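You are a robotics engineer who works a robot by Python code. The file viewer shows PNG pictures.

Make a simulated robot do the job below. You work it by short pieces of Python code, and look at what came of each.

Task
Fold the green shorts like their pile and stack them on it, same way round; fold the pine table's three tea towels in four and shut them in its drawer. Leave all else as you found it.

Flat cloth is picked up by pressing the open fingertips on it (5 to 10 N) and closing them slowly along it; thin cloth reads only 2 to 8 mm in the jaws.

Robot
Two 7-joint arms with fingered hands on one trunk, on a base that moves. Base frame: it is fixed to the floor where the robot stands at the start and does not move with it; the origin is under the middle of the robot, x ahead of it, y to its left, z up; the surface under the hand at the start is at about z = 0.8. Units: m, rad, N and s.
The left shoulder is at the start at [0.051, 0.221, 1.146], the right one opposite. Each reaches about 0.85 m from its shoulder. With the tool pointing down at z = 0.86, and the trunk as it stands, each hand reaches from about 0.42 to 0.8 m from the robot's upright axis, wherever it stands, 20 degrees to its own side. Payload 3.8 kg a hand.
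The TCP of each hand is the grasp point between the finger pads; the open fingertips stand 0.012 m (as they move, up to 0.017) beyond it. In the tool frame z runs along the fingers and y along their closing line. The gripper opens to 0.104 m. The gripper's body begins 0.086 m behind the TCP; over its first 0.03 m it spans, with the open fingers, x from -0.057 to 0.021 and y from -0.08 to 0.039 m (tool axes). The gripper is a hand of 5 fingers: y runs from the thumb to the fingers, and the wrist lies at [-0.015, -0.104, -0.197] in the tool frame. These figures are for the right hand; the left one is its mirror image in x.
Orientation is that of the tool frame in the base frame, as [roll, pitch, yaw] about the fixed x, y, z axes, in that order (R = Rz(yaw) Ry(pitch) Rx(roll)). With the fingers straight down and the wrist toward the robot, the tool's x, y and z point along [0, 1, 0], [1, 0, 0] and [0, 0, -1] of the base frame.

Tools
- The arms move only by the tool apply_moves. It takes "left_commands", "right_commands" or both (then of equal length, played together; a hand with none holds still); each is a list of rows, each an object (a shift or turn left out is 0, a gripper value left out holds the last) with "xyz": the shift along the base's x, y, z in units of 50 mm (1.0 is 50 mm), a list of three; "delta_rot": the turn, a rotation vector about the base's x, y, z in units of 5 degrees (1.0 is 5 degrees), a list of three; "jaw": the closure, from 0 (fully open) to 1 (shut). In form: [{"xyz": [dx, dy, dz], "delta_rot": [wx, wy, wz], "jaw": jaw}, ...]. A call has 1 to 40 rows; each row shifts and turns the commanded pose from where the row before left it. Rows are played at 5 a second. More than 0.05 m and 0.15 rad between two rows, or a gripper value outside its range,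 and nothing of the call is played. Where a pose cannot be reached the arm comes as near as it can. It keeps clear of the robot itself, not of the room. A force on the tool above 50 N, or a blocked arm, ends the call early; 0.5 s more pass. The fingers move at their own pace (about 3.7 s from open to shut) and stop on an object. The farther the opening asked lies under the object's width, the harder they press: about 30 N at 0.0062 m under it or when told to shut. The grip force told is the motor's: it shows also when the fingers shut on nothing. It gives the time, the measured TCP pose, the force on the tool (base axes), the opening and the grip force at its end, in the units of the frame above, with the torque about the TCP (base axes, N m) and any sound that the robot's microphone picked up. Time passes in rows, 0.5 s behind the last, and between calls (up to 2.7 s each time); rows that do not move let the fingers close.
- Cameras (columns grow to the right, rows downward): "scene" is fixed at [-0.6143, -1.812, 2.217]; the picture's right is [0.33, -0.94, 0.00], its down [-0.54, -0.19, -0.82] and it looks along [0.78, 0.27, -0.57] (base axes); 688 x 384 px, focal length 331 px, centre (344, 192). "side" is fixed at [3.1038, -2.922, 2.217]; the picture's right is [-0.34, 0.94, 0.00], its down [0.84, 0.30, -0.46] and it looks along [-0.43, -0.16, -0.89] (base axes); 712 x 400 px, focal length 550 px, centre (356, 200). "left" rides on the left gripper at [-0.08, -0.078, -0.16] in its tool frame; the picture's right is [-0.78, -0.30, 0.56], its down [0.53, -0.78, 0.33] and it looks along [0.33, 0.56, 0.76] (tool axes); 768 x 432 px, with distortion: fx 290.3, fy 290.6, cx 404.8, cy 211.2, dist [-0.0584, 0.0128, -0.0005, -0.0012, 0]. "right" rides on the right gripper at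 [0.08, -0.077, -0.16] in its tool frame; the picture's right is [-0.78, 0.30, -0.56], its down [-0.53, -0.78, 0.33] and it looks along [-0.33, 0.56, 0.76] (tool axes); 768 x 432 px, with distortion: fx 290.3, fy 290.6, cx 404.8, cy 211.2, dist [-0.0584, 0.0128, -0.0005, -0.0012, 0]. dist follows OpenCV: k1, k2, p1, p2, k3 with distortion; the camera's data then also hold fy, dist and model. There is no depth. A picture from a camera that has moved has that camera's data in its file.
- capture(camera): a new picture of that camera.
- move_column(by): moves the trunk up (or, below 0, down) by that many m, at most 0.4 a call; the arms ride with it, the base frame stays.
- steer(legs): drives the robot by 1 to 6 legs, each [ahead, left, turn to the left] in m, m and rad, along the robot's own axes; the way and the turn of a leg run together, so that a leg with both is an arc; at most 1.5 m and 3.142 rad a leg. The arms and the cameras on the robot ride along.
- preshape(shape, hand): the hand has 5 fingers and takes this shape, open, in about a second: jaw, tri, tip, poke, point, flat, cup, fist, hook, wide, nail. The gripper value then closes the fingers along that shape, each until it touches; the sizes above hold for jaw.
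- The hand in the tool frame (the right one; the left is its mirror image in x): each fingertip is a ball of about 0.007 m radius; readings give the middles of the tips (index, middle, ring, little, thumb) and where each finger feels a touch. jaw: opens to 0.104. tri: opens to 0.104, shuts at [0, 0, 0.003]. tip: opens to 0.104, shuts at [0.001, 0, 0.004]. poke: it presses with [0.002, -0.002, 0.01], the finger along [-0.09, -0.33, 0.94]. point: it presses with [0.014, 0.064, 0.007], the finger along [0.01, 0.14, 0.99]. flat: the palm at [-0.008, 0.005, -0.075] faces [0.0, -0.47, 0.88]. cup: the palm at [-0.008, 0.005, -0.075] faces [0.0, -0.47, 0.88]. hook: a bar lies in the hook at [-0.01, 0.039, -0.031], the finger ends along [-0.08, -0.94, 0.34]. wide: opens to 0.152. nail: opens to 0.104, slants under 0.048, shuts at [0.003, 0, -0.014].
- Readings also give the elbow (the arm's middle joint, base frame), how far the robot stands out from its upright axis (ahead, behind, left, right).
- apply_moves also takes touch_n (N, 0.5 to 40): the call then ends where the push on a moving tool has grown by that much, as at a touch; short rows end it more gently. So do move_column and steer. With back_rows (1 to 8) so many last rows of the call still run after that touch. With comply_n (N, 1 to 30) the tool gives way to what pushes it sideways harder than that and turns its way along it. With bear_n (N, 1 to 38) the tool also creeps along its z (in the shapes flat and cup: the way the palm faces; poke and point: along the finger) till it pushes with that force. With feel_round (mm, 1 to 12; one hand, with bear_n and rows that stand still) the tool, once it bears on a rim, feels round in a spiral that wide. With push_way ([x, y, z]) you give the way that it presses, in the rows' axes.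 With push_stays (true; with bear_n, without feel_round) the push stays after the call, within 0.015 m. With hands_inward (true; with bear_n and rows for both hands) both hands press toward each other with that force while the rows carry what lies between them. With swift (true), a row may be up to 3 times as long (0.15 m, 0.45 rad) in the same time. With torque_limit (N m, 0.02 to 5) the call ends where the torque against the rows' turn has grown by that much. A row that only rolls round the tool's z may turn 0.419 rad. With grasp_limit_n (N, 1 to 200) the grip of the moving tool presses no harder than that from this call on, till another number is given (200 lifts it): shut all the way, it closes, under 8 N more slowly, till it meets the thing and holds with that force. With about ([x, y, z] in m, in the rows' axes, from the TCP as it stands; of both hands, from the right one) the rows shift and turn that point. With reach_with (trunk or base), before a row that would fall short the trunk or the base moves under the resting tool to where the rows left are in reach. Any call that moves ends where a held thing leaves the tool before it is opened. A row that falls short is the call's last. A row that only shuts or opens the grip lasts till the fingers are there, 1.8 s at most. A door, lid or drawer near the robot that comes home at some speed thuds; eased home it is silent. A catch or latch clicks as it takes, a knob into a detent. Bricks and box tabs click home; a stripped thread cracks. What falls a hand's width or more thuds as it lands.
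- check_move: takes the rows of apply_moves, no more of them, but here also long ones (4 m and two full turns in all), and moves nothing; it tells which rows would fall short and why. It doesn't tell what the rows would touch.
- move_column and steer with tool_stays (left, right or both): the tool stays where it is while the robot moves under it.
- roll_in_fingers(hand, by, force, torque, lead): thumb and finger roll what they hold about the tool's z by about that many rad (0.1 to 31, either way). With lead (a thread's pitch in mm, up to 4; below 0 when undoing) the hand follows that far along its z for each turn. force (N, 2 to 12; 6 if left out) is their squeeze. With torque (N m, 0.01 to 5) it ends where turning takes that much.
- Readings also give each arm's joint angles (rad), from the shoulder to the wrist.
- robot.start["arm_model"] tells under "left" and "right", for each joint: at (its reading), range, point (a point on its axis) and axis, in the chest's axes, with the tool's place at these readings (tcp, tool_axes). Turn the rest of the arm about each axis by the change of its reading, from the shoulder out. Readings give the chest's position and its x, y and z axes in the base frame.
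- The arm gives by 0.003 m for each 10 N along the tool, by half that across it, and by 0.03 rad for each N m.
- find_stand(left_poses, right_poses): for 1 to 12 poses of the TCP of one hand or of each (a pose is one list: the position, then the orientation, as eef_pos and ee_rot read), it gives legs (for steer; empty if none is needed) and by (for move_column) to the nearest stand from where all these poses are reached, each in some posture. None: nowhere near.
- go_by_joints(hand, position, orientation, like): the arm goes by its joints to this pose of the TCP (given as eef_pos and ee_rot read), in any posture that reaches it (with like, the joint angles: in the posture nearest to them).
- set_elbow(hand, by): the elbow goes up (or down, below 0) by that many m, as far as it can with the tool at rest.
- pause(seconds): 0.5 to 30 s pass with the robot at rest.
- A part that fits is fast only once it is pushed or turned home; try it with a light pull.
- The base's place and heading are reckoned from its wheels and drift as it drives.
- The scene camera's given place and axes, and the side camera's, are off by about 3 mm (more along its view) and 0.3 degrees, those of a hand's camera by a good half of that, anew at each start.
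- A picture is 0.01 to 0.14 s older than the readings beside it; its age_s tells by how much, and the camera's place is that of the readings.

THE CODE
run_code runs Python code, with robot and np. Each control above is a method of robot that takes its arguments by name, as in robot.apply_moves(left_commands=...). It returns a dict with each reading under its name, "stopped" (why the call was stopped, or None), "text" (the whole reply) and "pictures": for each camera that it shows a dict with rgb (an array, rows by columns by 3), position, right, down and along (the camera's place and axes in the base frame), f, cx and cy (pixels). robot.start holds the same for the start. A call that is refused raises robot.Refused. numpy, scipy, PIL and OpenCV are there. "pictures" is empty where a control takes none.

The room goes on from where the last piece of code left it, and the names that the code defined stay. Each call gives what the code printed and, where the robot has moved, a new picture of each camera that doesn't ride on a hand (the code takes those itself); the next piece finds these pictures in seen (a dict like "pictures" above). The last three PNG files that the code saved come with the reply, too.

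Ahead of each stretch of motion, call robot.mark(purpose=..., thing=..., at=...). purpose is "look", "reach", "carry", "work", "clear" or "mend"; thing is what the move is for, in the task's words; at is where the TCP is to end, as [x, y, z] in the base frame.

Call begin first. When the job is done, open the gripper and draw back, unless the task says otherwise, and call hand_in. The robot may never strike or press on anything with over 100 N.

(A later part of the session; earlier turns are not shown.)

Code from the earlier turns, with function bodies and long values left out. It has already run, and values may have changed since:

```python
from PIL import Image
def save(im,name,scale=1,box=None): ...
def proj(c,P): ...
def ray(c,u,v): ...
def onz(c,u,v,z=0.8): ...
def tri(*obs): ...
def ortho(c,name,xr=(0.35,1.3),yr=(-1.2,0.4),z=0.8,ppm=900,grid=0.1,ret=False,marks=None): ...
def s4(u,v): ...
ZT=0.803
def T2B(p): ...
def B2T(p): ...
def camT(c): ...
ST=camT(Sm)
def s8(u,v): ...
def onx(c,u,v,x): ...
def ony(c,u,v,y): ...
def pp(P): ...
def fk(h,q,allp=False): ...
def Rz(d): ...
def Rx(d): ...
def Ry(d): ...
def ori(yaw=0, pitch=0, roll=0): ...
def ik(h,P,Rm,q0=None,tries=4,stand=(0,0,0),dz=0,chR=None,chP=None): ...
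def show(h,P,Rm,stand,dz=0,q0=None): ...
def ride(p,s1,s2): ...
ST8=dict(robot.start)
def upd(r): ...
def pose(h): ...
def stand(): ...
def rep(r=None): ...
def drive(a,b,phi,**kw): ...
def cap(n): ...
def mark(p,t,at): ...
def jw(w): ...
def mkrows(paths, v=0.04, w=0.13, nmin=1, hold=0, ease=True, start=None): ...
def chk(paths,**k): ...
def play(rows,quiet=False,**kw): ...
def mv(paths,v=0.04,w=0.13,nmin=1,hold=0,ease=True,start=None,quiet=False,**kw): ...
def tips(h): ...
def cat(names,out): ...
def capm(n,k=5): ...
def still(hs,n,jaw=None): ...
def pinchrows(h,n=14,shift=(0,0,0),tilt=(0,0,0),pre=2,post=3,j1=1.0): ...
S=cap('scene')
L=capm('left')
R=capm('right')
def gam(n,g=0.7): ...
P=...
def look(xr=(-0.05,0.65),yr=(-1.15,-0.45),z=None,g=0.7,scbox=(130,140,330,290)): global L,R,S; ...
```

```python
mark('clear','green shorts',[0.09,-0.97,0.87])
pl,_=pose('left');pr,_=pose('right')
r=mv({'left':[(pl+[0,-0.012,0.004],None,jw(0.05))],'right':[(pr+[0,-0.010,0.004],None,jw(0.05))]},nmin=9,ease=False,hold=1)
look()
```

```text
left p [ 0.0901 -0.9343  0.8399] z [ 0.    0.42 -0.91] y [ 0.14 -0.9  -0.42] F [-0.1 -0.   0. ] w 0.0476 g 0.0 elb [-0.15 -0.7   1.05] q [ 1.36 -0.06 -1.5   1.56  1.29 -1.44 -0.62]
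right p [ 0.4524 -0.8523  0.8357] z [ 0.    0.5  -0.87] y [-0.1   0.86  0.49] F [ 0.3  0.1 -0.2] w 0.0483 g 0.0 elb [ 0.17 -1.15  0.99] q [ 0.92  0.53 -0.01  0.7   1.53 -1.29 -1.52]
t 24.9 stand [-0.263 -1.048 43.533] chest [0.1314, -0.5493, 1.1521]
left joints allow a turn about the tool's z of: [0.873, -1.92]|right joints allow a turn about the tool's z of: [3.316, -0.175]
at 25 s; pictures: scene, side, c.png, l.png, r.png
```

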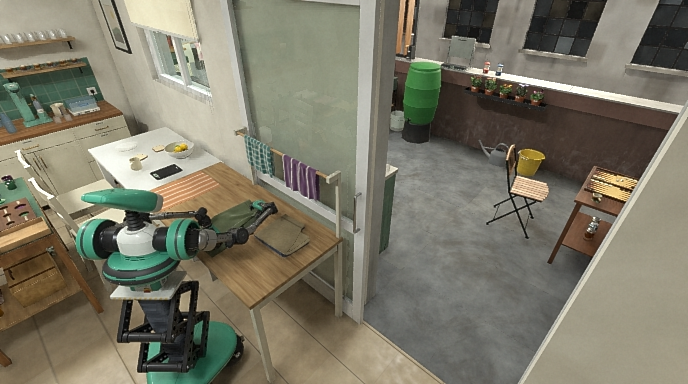

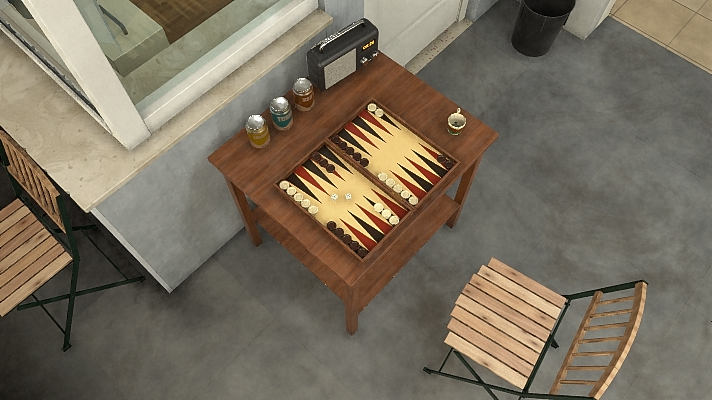

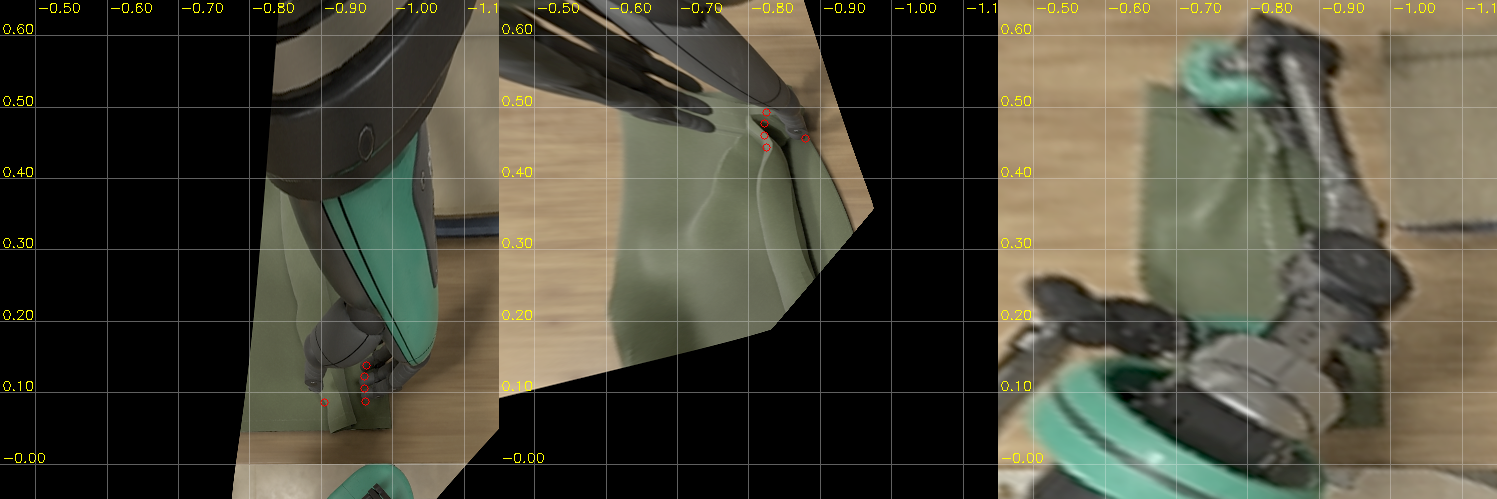

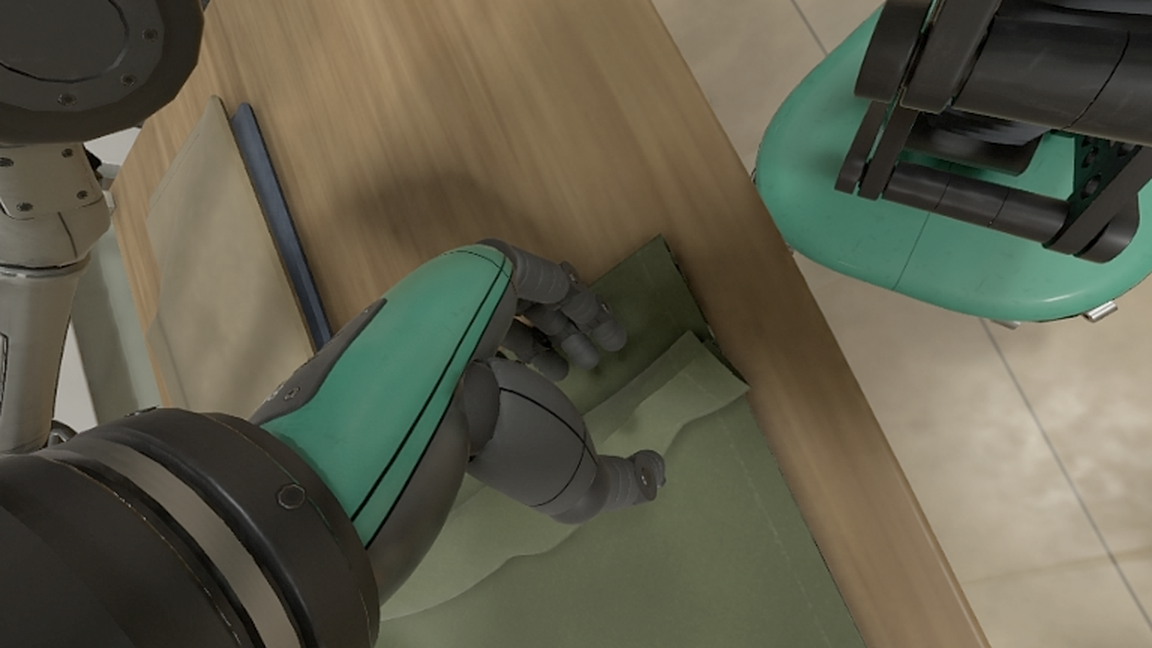

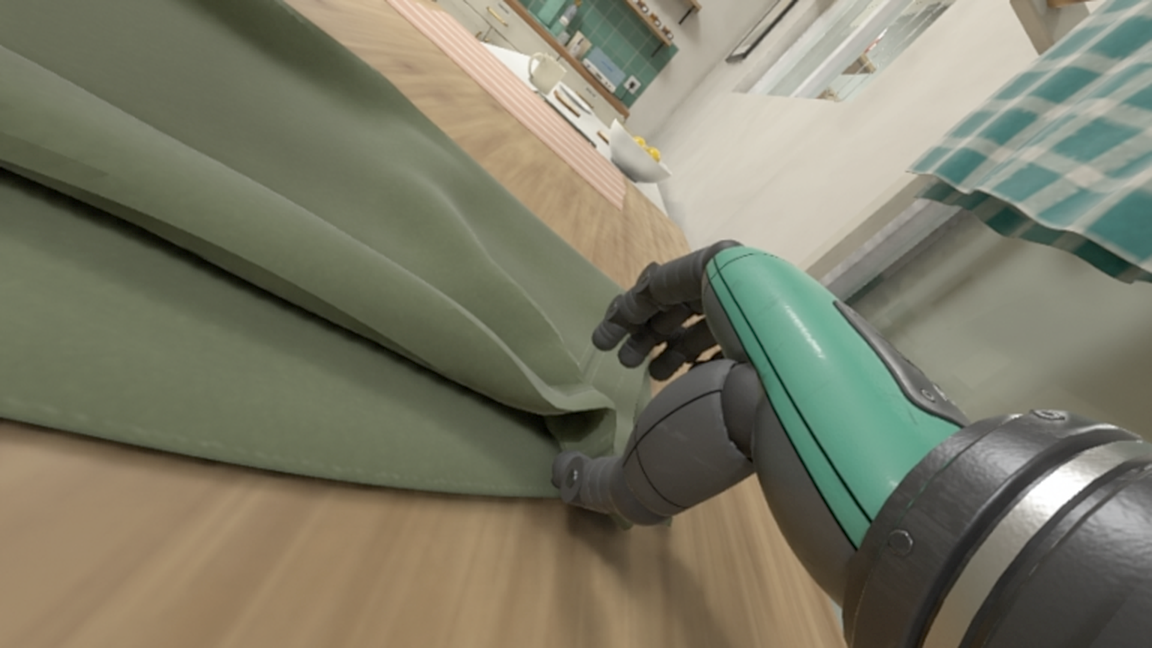

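```python
print(tips('left'),tips('right'))
print('L cam',L['position'],'R cam',R['position'])
for n,(u,v) in dict(corner=(748,384),ridgehem=(692,332),e1=(668,455),e2=(575,525),notch=(508,557),e3=(385,617),r1=(585,413),r2=(470,483)).items():
    print(n,[np.round(onz(L,u/1.5,v/1.5,z)[:2],3) for z in(0.81,0.82,0.83)])
for n,(u,v) in dict(top1=(0,47),top2=(200,175),top3=(400,272),top4=(545,388),bot1=(0,165),bot2=(200,265),bot3=(400,355),low=(200,465)).items():
    print(n,[np.round(onz(R,u/1.5,v/1.5,z)[:2],3) for z in(0.805,0.81,0.82,0.83)])
save(L,'l.png',4,(230,180,530,432));gam('l.png',0.6)
save(R,'r.png',2.8,(0,0,480,380));gam('r.png',0.6)
```

```text
[[ 0.0881 -0.9625  0.8228]
 [ 0.1052 -0.96    0.8237]
 [ 0.1227 -0.9604  0.8274]
 [ 0.1386 -0.964   0.839 ]
 [ 0.0858 -0.904   0.8509]] [[ 0.4431 -0.8242  0.848 ]
 [ 0.4604 -0.8212  0.8479]
 [ 0.4774 -0.8216  0.8535]
 [ 0.492  -0.8245  0.8649]
 [ 0.4558 -0.8793  0.8168]]
L cam [ 0.0003 -0.9428  1.0121] R cam [ 0.3801 -1.0055  0.9309]
corner [array([ 0.041, -0.916]), array([ 0.039, -0.917]), array([ 0.037, -0.918])]
ridgehem [array([ 0.055, -0.948]), array([ 0.052, -0.947]), array([ 0.049, -0.947])]
e1 [array([ 0.092, -0.897]), array([ 0.088, -0.9  ]), array([ 0.083, -0.902])]
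e2 [array([ 0.162, -0.877]), array([ 0.154, -0.88 ]), array([ 0.146, -0.884])]
notch [array([ 0.219, -0.869]), array([ 0.208, -0.873]), array([ 0.197, -0.877])]
e3 [array([ 0.362, -0.848]), array([ 0.344, -0.853]), array([ 0.326, -0.857])]
r1 [array([ 0.127, -0.932]), array([ 0.12 , -0.933]), array([ 0.114, -0.933])]
r2 [array([ 0.225, -0.919]), array([ 0.214, -0.921]), array([ 0.203, -0.922])]
top1 [array([ 0.216, -0.855]), array([ 0.222, -0.861]), array([ 0.236, -0.873]), array([ 0.249, -0.885])]
top2 [array([ 0.278, -0.85 ]), array([ 0.282, -0.856]), array([ 0.29 , -0.868]), array([ 0.298, -0.881])]
top3 [array([ 0.351, -0.822]), array([ 0.353, -0.829]), array([ 0.355, -0.844]), array([ 0.357, -0.858])]
top4 [array([ 0.44 , -0.828]), array([ 0.438, -0.835]), array([ 0.433, -0.849]), array([ 0.428, -0.864])]
bot1 [array([ 0.263, -0.895]), array([ 0.267, -0.899]), array([ 0.277, -0.908]), array([ 0.286, -0.917])]
bot2 [array([ 0.311, -0.886]), array([ 0.313, -0.89 ]), array([ 0.319, -0.9  ]), array([ 0.324, -0.909])]
bot3 [array([ 0.376, -0.867]), array([ 0.376, -0.873]), array([ 0.376, -0.884]), array([ 0.377, -0.895])]
low [array([ 0.357, -0.938]), array([ 0.358, -0.94 ]), array([ 0.36 , -0.946]), array([ 0.362, -0.951])]
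at 25 s; pictures: l.png, r.png
```

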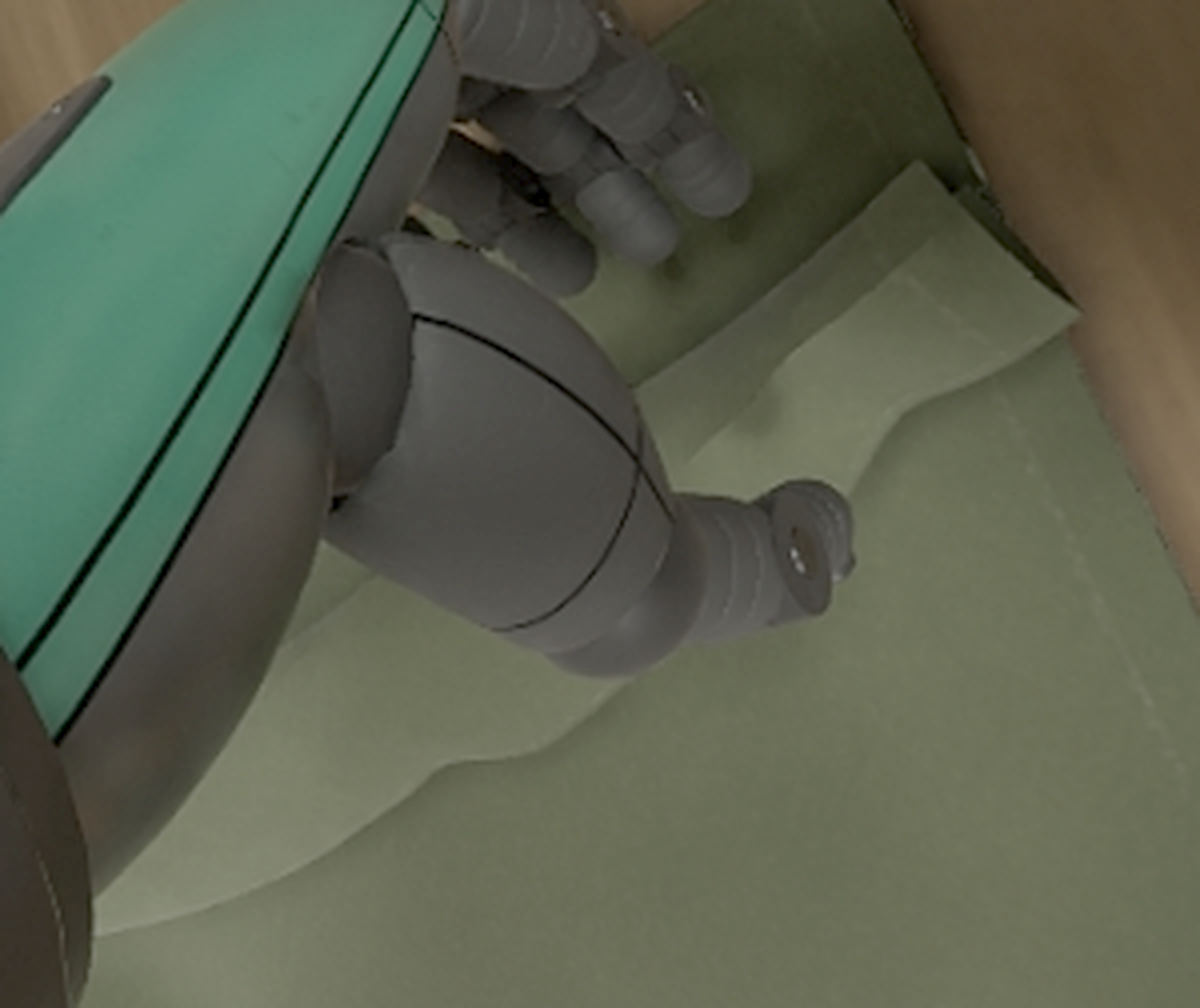

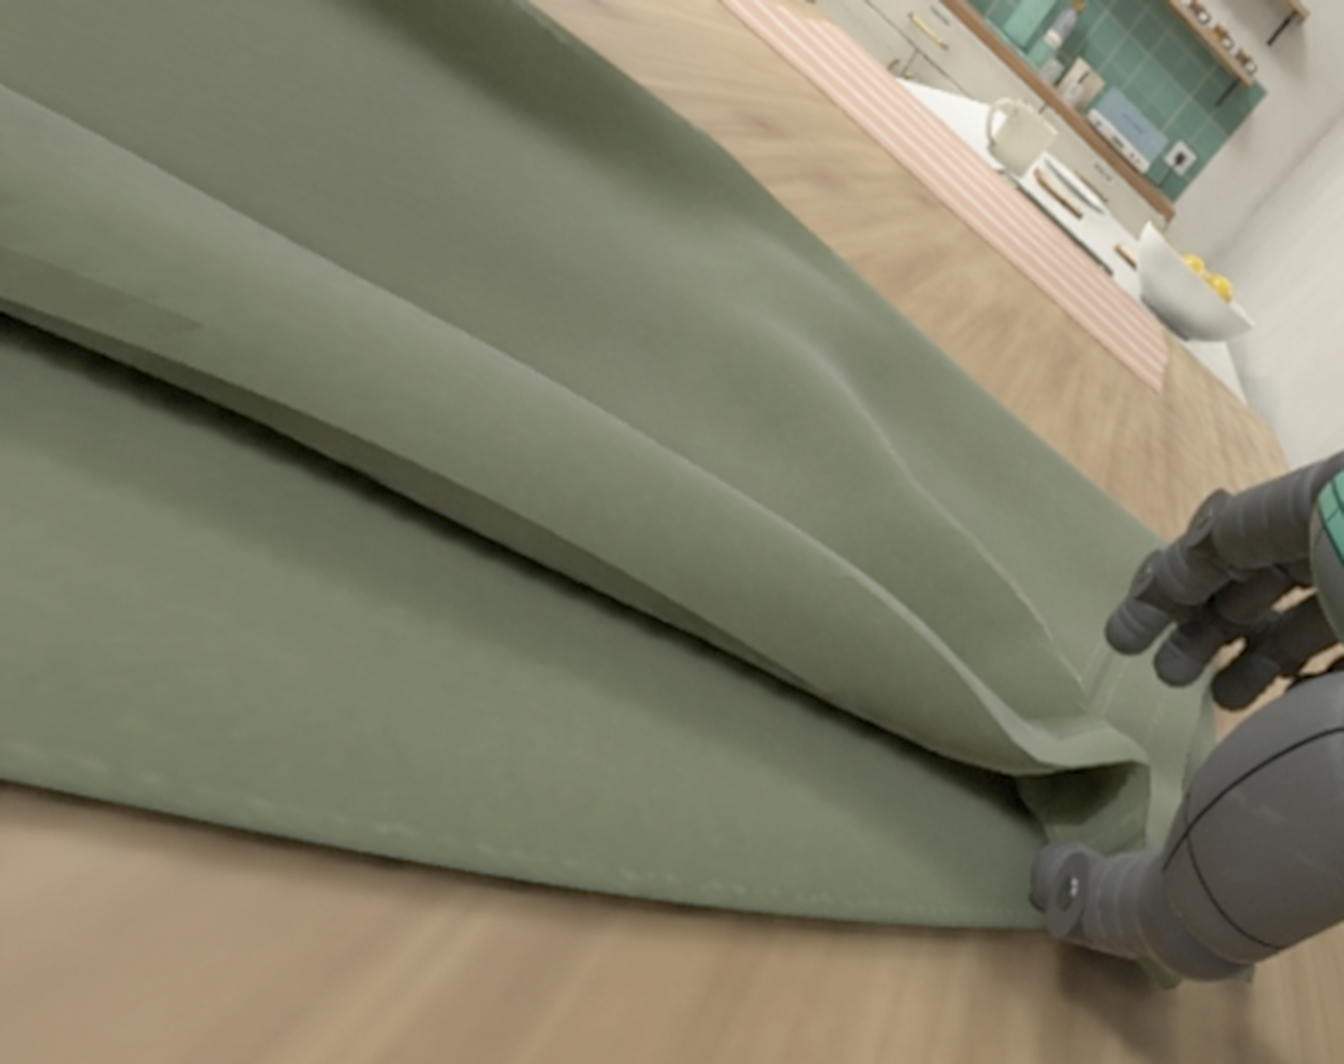

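```python
def tcp_for(h,idx,target,Rm):
    t=np.array(ST8[h+'_fingertips'])[idx]; return np.array(target,float)-Rm@t
Rl=Rx(-15)@ori(-80); Rr=Rx(-10)@ori(92)
lp=lambda b,z,a=0.12: tcp_for('left',4,[a,b,z],Rl)
rp=lambda b,z,a=0.305: tcp_for('right',1,[a,b,z],Rr)
P={'left':[([0.10,-0.915,0.858],Rx(8)@ori(-80),None),(lp(-0.858,0.838),Rl,None),(lp(-0.858,0.8135),Rl,None),(lp(-0.92,0.8135),Rl,None),(lp(-0.975,0.822),Rl,None),(lp(-0.995,0.86),Rl,None)],
   'right':[([0.40,-0.852,0.862],Rx(12)@ori(94),None),(rp(-0.828,0.842),Rr,None),(rp(-0.828,0.8145),Rr,None),(rp(-0.885,0.8145),Rr,None),(rp(-0.94,0.826),Rr,None),(rp(-0.96,0.865),Rr,None)]}
V=[0.03,0.03,0.015,0.018,0.018,0.025]
chk(P,v=V)
```

```text
18 rows; every row is in reach
left fingertips at the last pose, as now bent (base frame): [[0.476, -0.718, 0.876], [0.493, -0.722, 0.875], [0.51, -0.726, 0.878], [0.525, -0.728, 0.889], [0.496, -0.658, 0.86]]
right fingertips at the last pose, as now bent (base frame): [[0.664, -0.693, 0.866], [0.68, -0.699, 0.866], [0.696, -0.704, 0.87], [0.712, -0.705, 0.881], [0.647, -0.755, 0.878]]
at 25 s; pictures: scene, side
```

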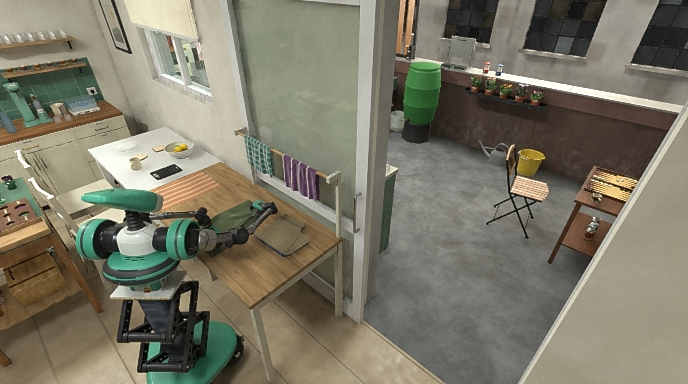

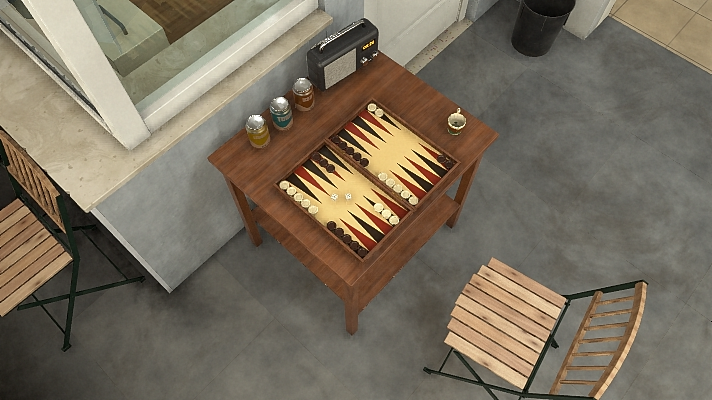

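```python
mark('work','green shorts',P['right'][4][0])
r=mv({h:P[h][:3] for h in P},v=V[:3])
print(tips('left'),tips('right'))
look()
```

```text
left p [ 0.1255 -0.8879  0.8237] z [ 0.   -0.26 -0.97] y [ 0.18 -0.95  0.25] F [-0.1 -0.1  0.1] w 0.0479 g 0.0 elb [-0.2  -0.68  0.98] q [ 1.08  0.1  -1.16  1.24  1.73 -1.33 -1.23]
right p [ 0.2946 -0.8591  0.8251] z [-0.   -0.17 -0.99] y [-0.04  0.98 -0.17] F [ 0.3  0.2 -0.1] w 0.0486 g 0.0 elb [ 0.14 -1.2   0.96] q [ 0.68  0.66 -0.38  1.59  1.03 -1.47 -0.51]
t 27.2 stand [-0.263 -1.048 43.533] chest [0.1313, -0.5492, 1.1521]
left joints allow a turn about the tool's z of: [1.047, -3.84]|right joints allow a turn about the tool's z of: [2.094, -1.571]
[[ 0.1248 -0.9205  0.8288]
 [ 0.1418 -0.9173  0.8276]
 [ 0.1592 -0.9146  0.8306]
 [ 0.175  -0.9093  0.8416]
 [ 0.1198 -0.8578  0.8127]] [[ 0.2871 -0.8291  0.8165]
 [ 0.3045 -0.8278  0.8146]
 [ 0.3216 -0.8255  0.8193]
 [ 0.3365 -0.8213  0.83  ]
 [ 0.2961 -0.892   0.8278]]
at 27 s; pictures: scene, side, c.png, l.png, r.png
```

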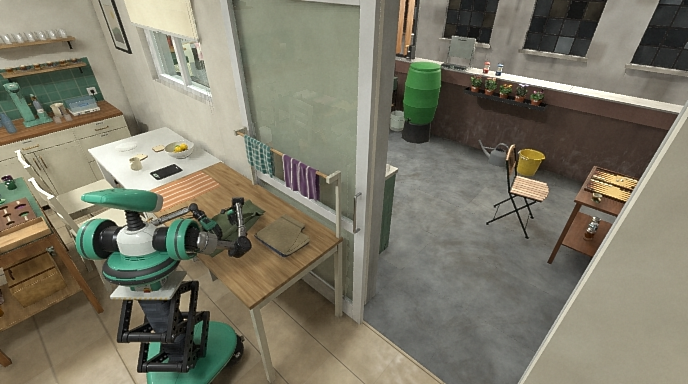

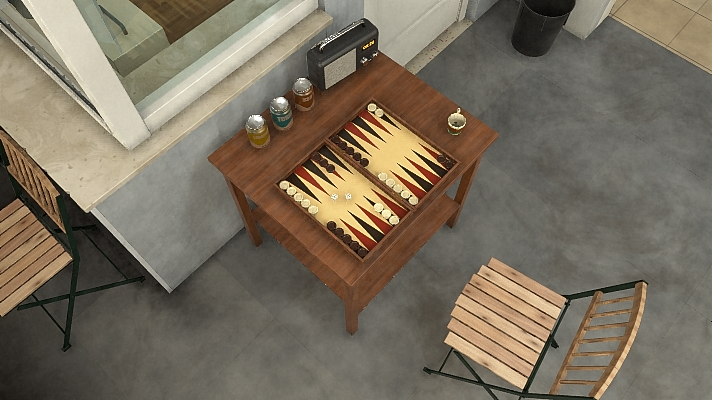

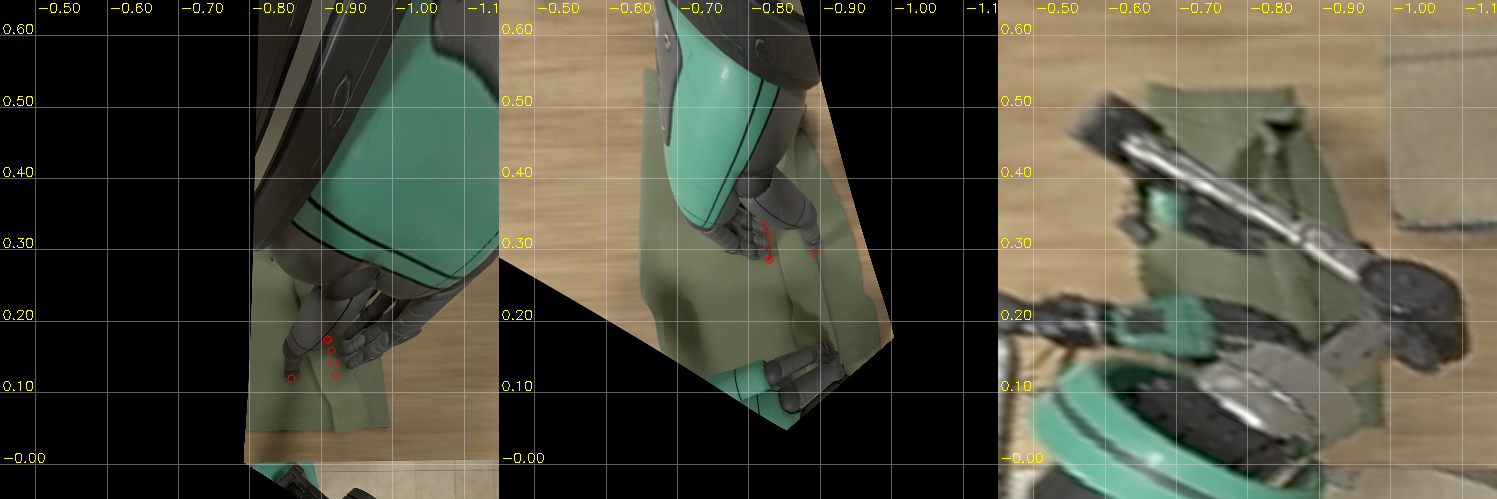

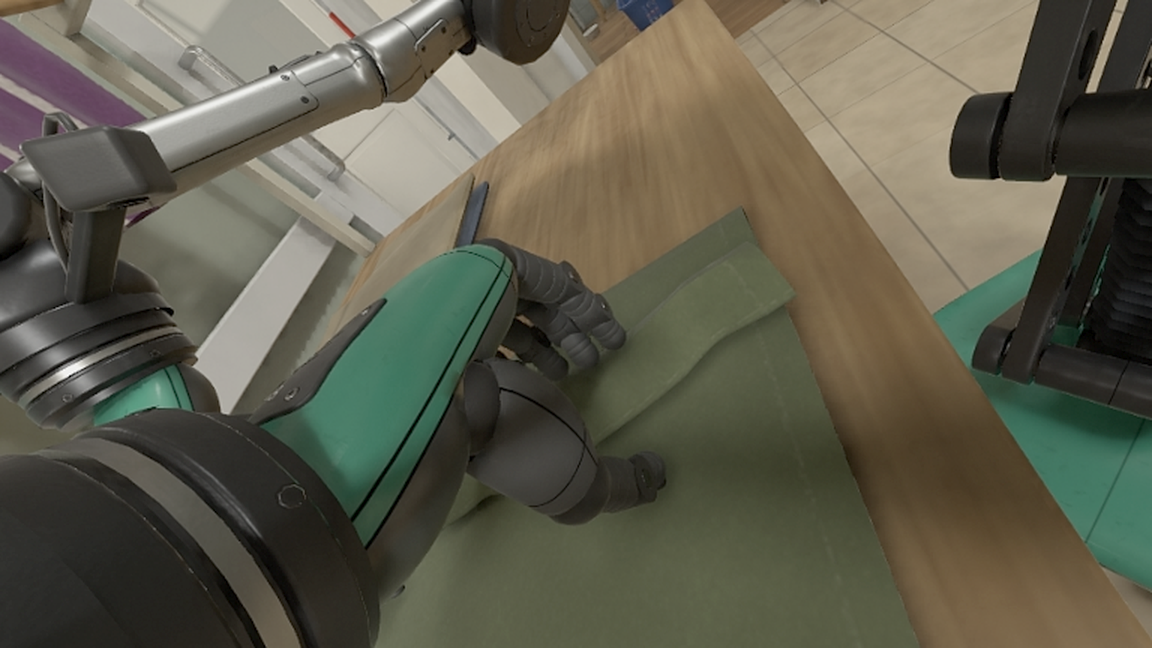

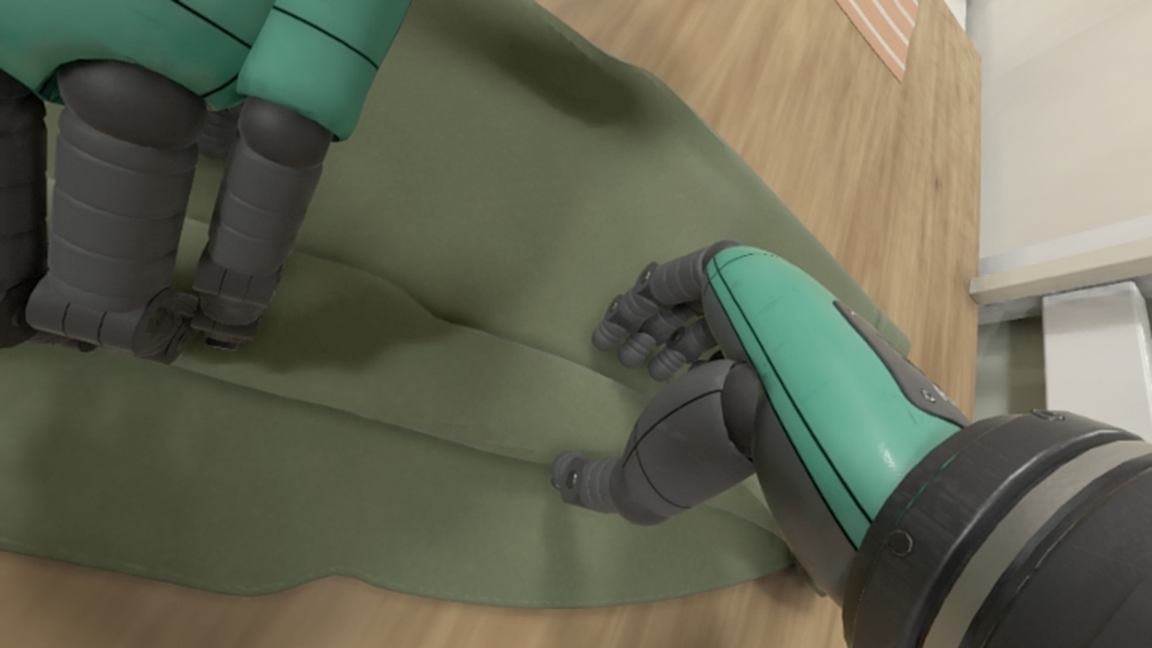

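```python
r=mv({h:P[h][3:] for h in P},v=[0.014,0.014,0.025])
look()
```

```text
left p [ 0.125  -1.0249  0.8712] z [-0.01 -0.26 -0.97] y [ 0.17 -0.95  0.26] F [ 0.   0.  -0.1] w 0.0479 g 0.1 elb [-0.16 -0.7   1.04] q [ 1.31 -0.04 -1.47  1.38  1.88 -1.02 -0.94]
right p [ 0.2944 -0.9908  0.8757] z [ 0.   -0.17 -0.98] y [-0.03  0.98 -0.17] F [-0.3 -0.  -0.5] w 0.0486 g 0.0 elb [ 0.13 -1.31  0.99] q [ 0.3   0.98  0.02  1.89  1.31 -1.52 -0.54]
t 30.0 stand [-0.263 -1.048 43.533] chest [0.1315, -0.5495, 1.1514]
left joints allow a turn about the tool's z of: [0.698, -2.618]|right joints allow a turn about the tool's z of: [1.745, -2.618]
at 30 s; pictures: scene, side, c.png, l.png, r.png
```

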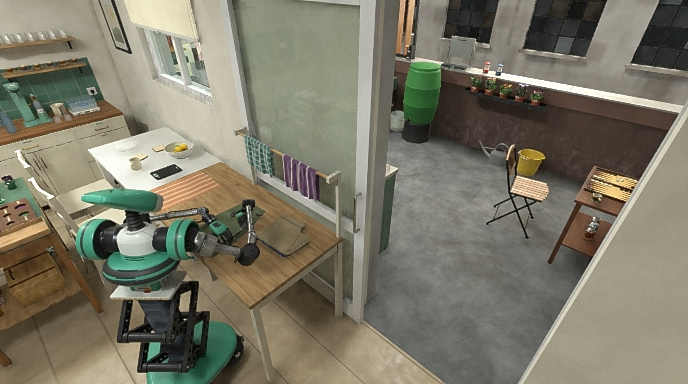

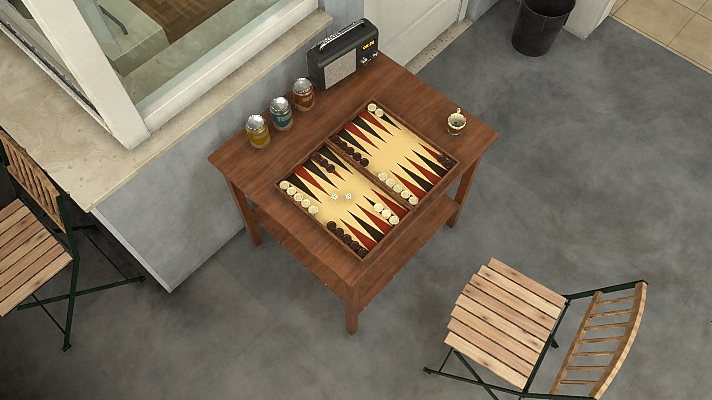

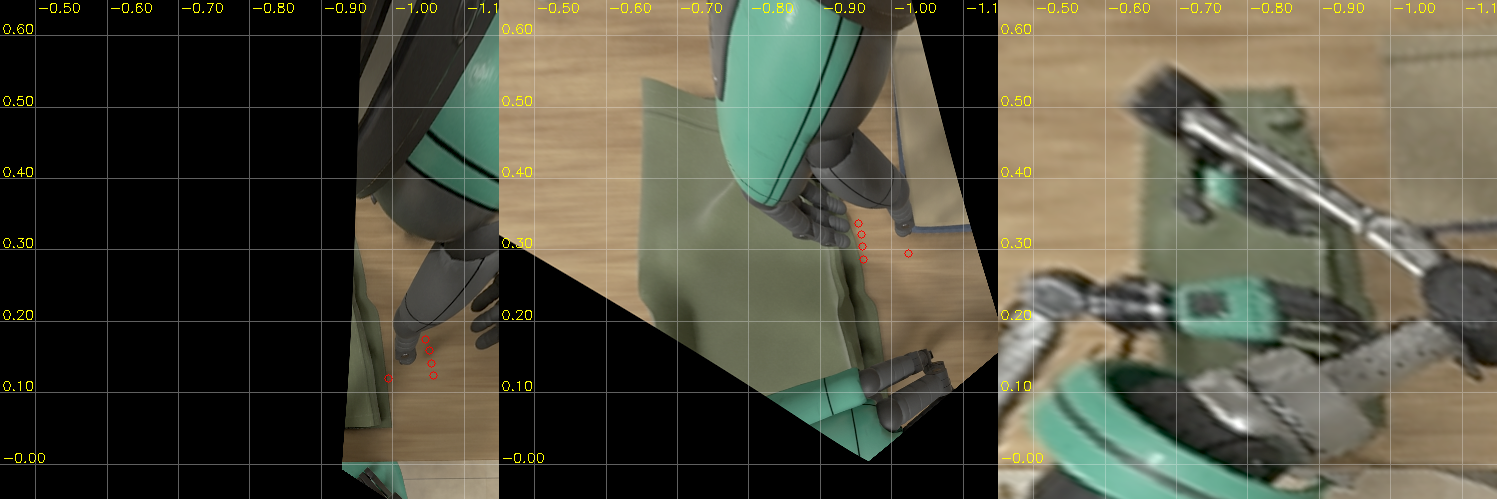

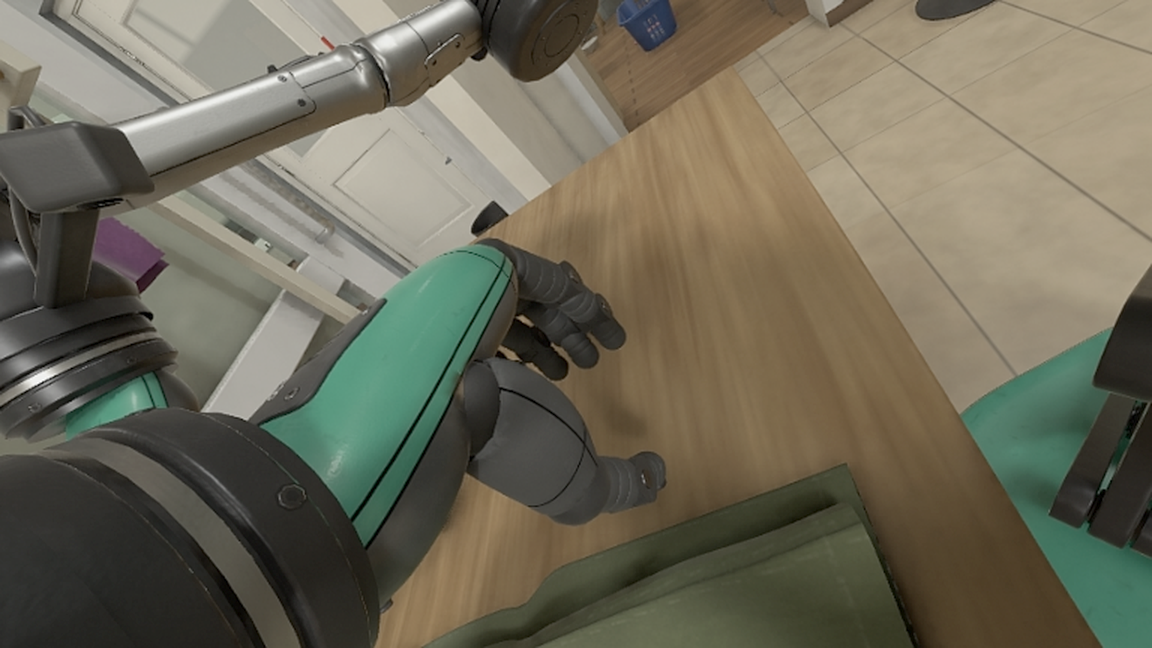

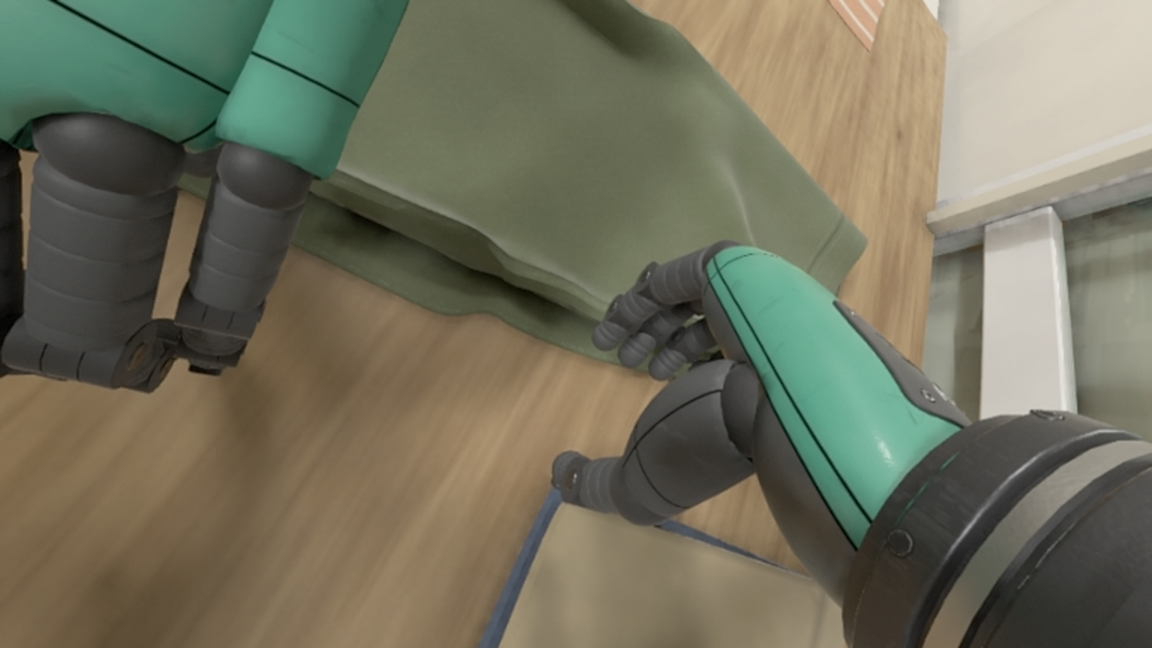

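```python
save(L,'l.png',3.5,(260,280,640,432));gam('l.png',0.6)
save(R,'r.png',3.5,(100,60,500,280));gam('r.png',0.6)
save(S,'a.png',12,(195,185,275,260));gam('a.png',0.7)
print(L['position'],R['position'])
print('notch',onz(R,490/1.5,240/1.5,0.81),onz(R,490/1.5,240/1.5,0.825),onz(L,520/1.5,643/1.5,0.81),onz(L,520/1.5,643/1.5,0.825))
```

```text
[ 0.0346 -0.9227  1.0099] [ 0.2165 -1.0418  1.0458]
notch [ 0.2191 -0.9283  0.81  ] [ 0.219  -0.9355  0.825 ] [ 0.2279 -0.9449  0.81  ] [ 0.2134 -0.9432  0.825 ]
at 30 s; pictures: l.png, r.png, a.png
```

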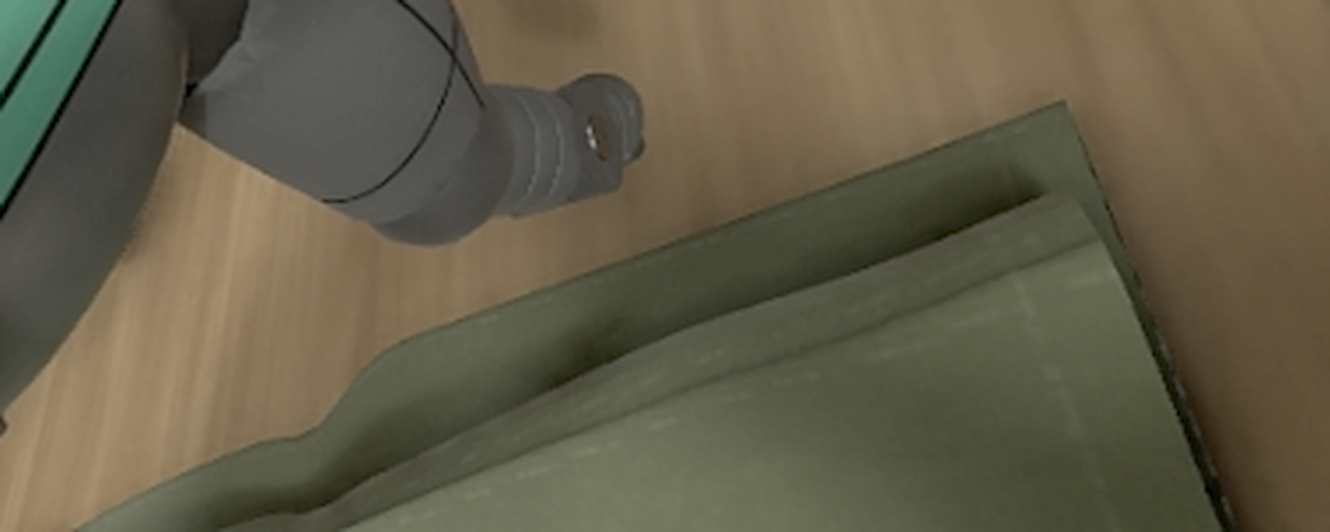

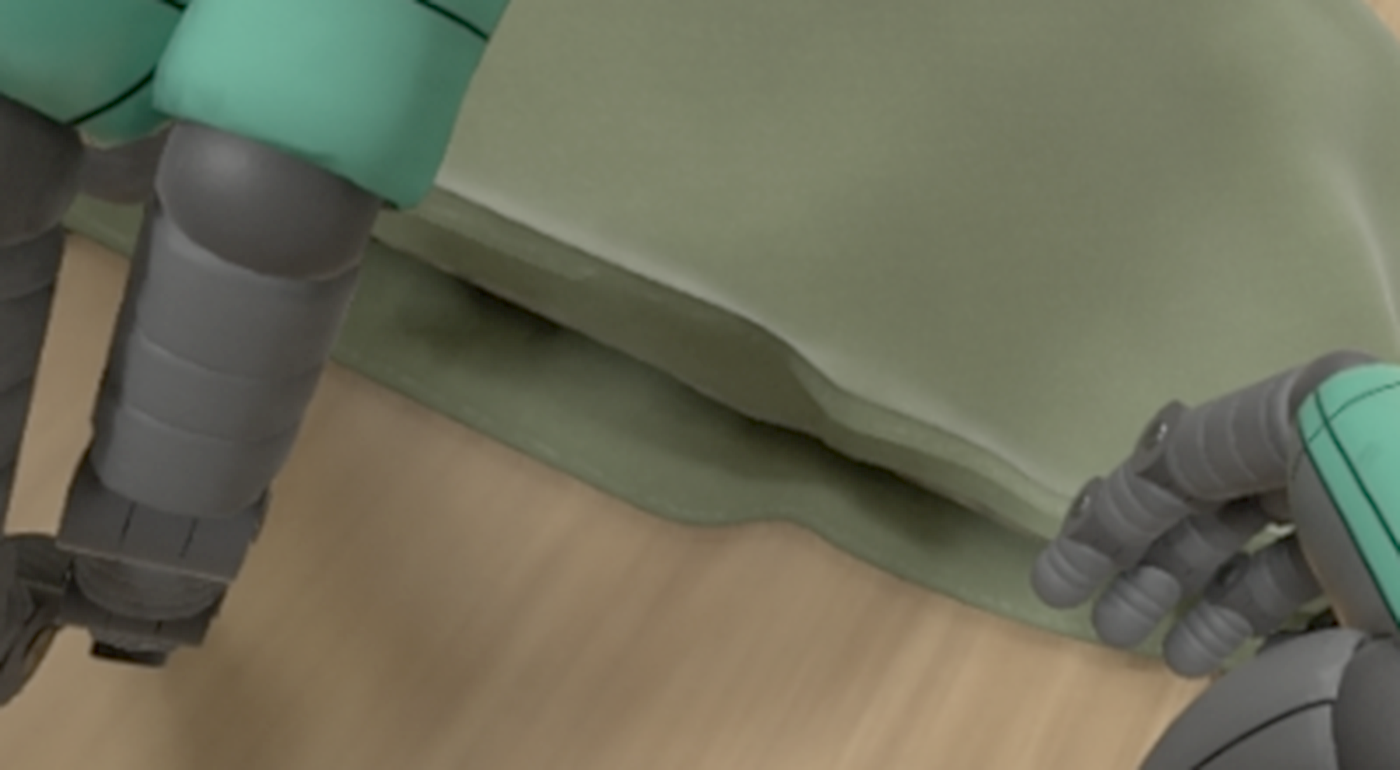

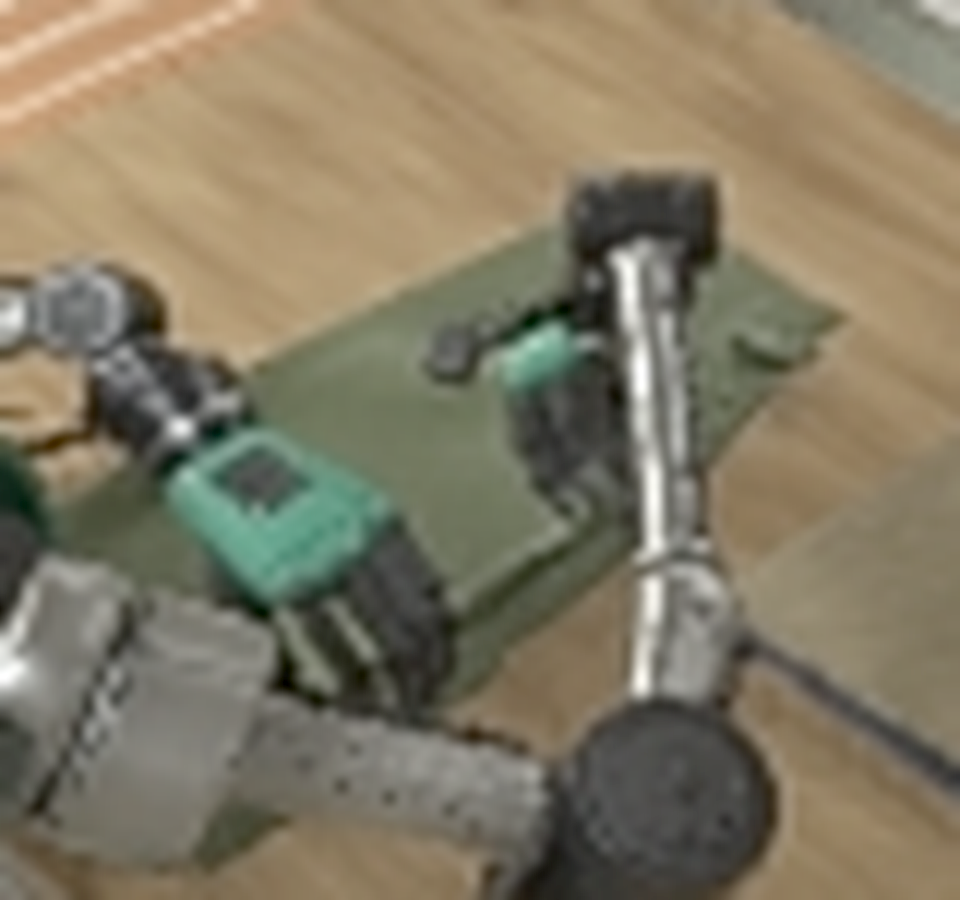

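```python
for st in [(-0.23,-1.02,0),(-0.23,-1.03,8),(-0.23,-0.98,-5)]:
    print(st)
    ql=show('left',[0.258,-0.71,0.815],ori(-10),st); qr=show('right',[0.258,-0.92,0.815],ori(10),st)
    ql=show('left',[0.30,-0.76,1.10],ori(-10,30),st,q0=ql); qr=show('right',[0.30,-0.97,1.10],ori(10,30),st,q0=qr)
    ql=show('left',[0.56,-1.04,1.10],ori(-7,45),st,q0=ql); qr=show('right',[0.57,-1.25,1.10],ori(13,45),st,q0=qr)
    ql=show('left',[0.345,-1.055,0.85],ori(-7,45),st,q0=ql); qr=show('right',[0.355,-1.265,0.85],ori(13,45),st,q0=qr)
# rail and hanging towels from earlier pictures
print(onx(ST,*s8(488,572),0.585),onx(ST,*s8(727,685),0.585),onx(ST,*s8(465,317),0.6),onx(ST,*s8(735,443),0.6))
print(onx(ST,*s8(195,400),0.585),onx(ST,*s8(375,500),0.585),onx(ST,*s8(157,165),0.6),onx(ST,*s8(362,258),0.6))
```

```text
(-0.23, -1.02, 0)
l [ 0.26 -0.71  0.82] err 0.000 0.00 q [ 0.17  0.42  0.16  2.01  0.55 -1.42 -0.11] elb [-0.14 -0.68  0.88] wr [ 0.16 -0.68  1.01]
r [ 0.26 -0.92  0.82] err 0.000 0.00 q [ 0.81  0.07 -1.04  1.65  0.11 -1.52  0.9 ] elb [ 0.01 -1.24  0.93] wr [ 0.16 -0.95  1.01]
l [ 0.3  -0.76  1.1 ] err 0.000 0.00 q [ 0.63  0.44  0.16  2.26  0.6  -1.56  0.09] elb [-0.03 -0.67  0.93] wr [ 0.12 -0.71  1.22]
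r [ 0.3  -0.97  1.1 ] err 0.000 0.00 q [ 1.12  0.14 -0.84  2.03  0.06 -1.68  0.78] elb [ 0.07 -1.26  1.  ] wr [ 0.12 -1.02  1.22]
l [ 0.56 -1.04  1.1 ] err 0.000 0.00 q [ 1.21 -0.18 -0.4   1.04 -0.27 -0.74  0.5 ] elb [ 0.08 -0.86  1.03] wr [ 0.35 -1.    1.17]
r [ 0.57 -1.25  1.1 ] err 0.000 0.00 q [ 1.21  0.47 -0.5   1.16  0.74 -0.6   0.01] elb [ 0.07 -1.36  1.04] wr [ 0.37 -1.31  1.17]
l [ 0.34 -1.06  0.85] err 0.000 0.00 q [ 0.35  0.1  -0.75  1.74 -0.86 -0.76  1.04] elb [-0.1  -0.79  0.86] wr [ 0.13 -1.01  0.92]
r [ 0.36 -1.26  0.85] err 0.000 0.00 q [ 0.06  0.51 -0.07  1.89  0.55 -0.3  -0.04] elb [-0.17 -1.38  0.89] wr [ 0.15 -1.33  0.92]
(-0.23, -1.03, 8)
l [ 0.26 -0.71  0.82] err 0.000 0.00 q [ 0.34  0.4  -0.03  1.88  0.54 -1.4  -0.13] elb [-0.15 -0.68  0.89] wr [ 0.16 -0.68  1.01]
r [ 0.26 -0.92  0.82] err 0.000 0.00 q [ 0.73  0.15 -0.94  1.75  0.06 -1.58  0.92] elb [ 0.03 -1.24  0.91] wr [ 0.16 -0.95  1.01]
l [ 0.3  -0.76  1.1 ] err 0.000 0.00 q [ 0.74  0.33  0.    2.15  0.57 -1.52  0.04] elb [-0.05 -0.69  0.93] wr [ 0.12 -0.71  1.22]
r [ 0.3  -0.97  1.1 ] err 0.000 0.00 q [ 1.06  0.21 -0.75  2.12  0.   -1.77  0.76] elb [ 0.1  -1.25  0.99] wr [ 0.12 -1.02  1.22]
l [ 0.56 -1.04  1.1 ] err 0.000 0.00 q [ 1.32 -0.34 -0.4   0.79 -0.28 -0.61  0.5 ] elb [ 0.06 -0.88  1.07] wr [ 0.35 -1.    1.17]
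r [ 0.57 -1.25  1.1 ] err 0.000 0.00 q [ 1.05  0.62 -0.32  1.35  0.66 -0.68  0.08] elb [ 0.08 -1.37  1.02] wr [ 0.37 -1.31  1.17]
l [ 0.34 -1.06  0.85] err 0.000 0.00 q [ 0.3  -0.09 -0.7   1.65 -0.84 -0.59  0.85] elb [-0.14 -0.84  0.86] wr [ 0.13 -1.01  0.92]
r [ 0.36 -1.26  0.85] err 0.000 0.00 q [-0.13  0.48  0.13  1.99  0.52 -0.3  -0.02] elb [-0.17 -1.39  0.89] wr [ 0.15 -1.33  0.92]
(-0.23, -0.98, -5)
l [ 0.26 -0.71  0.82] err 0.000 0.00 q [ 0.07  0.39  0.2   2.11  0.48 -1.43 -0.04] elb [-0.14 -0.65  0.88] wr [ 0.16 -0.68  1.01]
r [ 0.26 -0.92  0.82] err 0.000 0.00 q [ 0.78  0.07 -1.01  1.68  0.13 -1.49  0.81] elb [-0.01 -1.22  0.92] wr [ 0.16 -0.95  1.01]
l [ 0.3  -0.76  1.1 ] err 0.000 0.00 q [ 0.58  0.47  0.16  2.36  0.54 -1.6   0.19] elb [-0.01 -0.64  0.92] wr [ 0.12 -0.71  1.22]
r [ 0.3  -0.97  1.1 ] err 0.000 0.00 q [ 1.08  0.13 -0.79  2.04  0.1  -1.63  0.7 ] elb [ 0.05 -1.24  0.99] wr [ 0.12 -1.02  1.22]
l [ 0.56 -1.04  1.1 ] err 0.000 0.00 q [ 1.19 -0.15 -0.4   1.07 -0.35 -0.79  0.57] elb [ 0.09 -0.84  1.03] wr [ 0.35 -1.    1.17]
r [ 0.57 -1.25  1.1 ] err 0.000 0.00 q [ 1.28  0.33 -0.41  0.97  0.88 -0.59 -0.29] elb [ 0.06 -1.31  1.05] wr [ 0.37 -1.31  1.17]
l [ 0.34 -1.06  0.85] err 0.000 0.00 q [ 0.41  0.13 -0.81  1.72 -0.9  -0.89  1.15] elb [-0.06 -0.76  0.87] wr [ 0.13 -1.01  0.92]
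r [ 0.36 -1.26  0.85] err 0.000 0.00 q [ 0.17  0.55 -0.14  1.78  0.87 -0.29 -0.31] elb [-0.18 -1.36  0.9 ] wr [ 0.15 -1.33  0.92]
[ 0.585  -1.0563  1.0699] [ 0.585  -1.3291  1.0941] [ 0.6    -1.045   1.2848] [ 0.6    -1.3353  1.2926]
[ 0.585  -0.6605  1.0716] [ 0.585  -0.9141  1.0764] [ 0.6    -0.6435  1.2821] [ 0.6    -0.9218  1.2915]
at 30 s; pictures: none, as the robot has not moved
```

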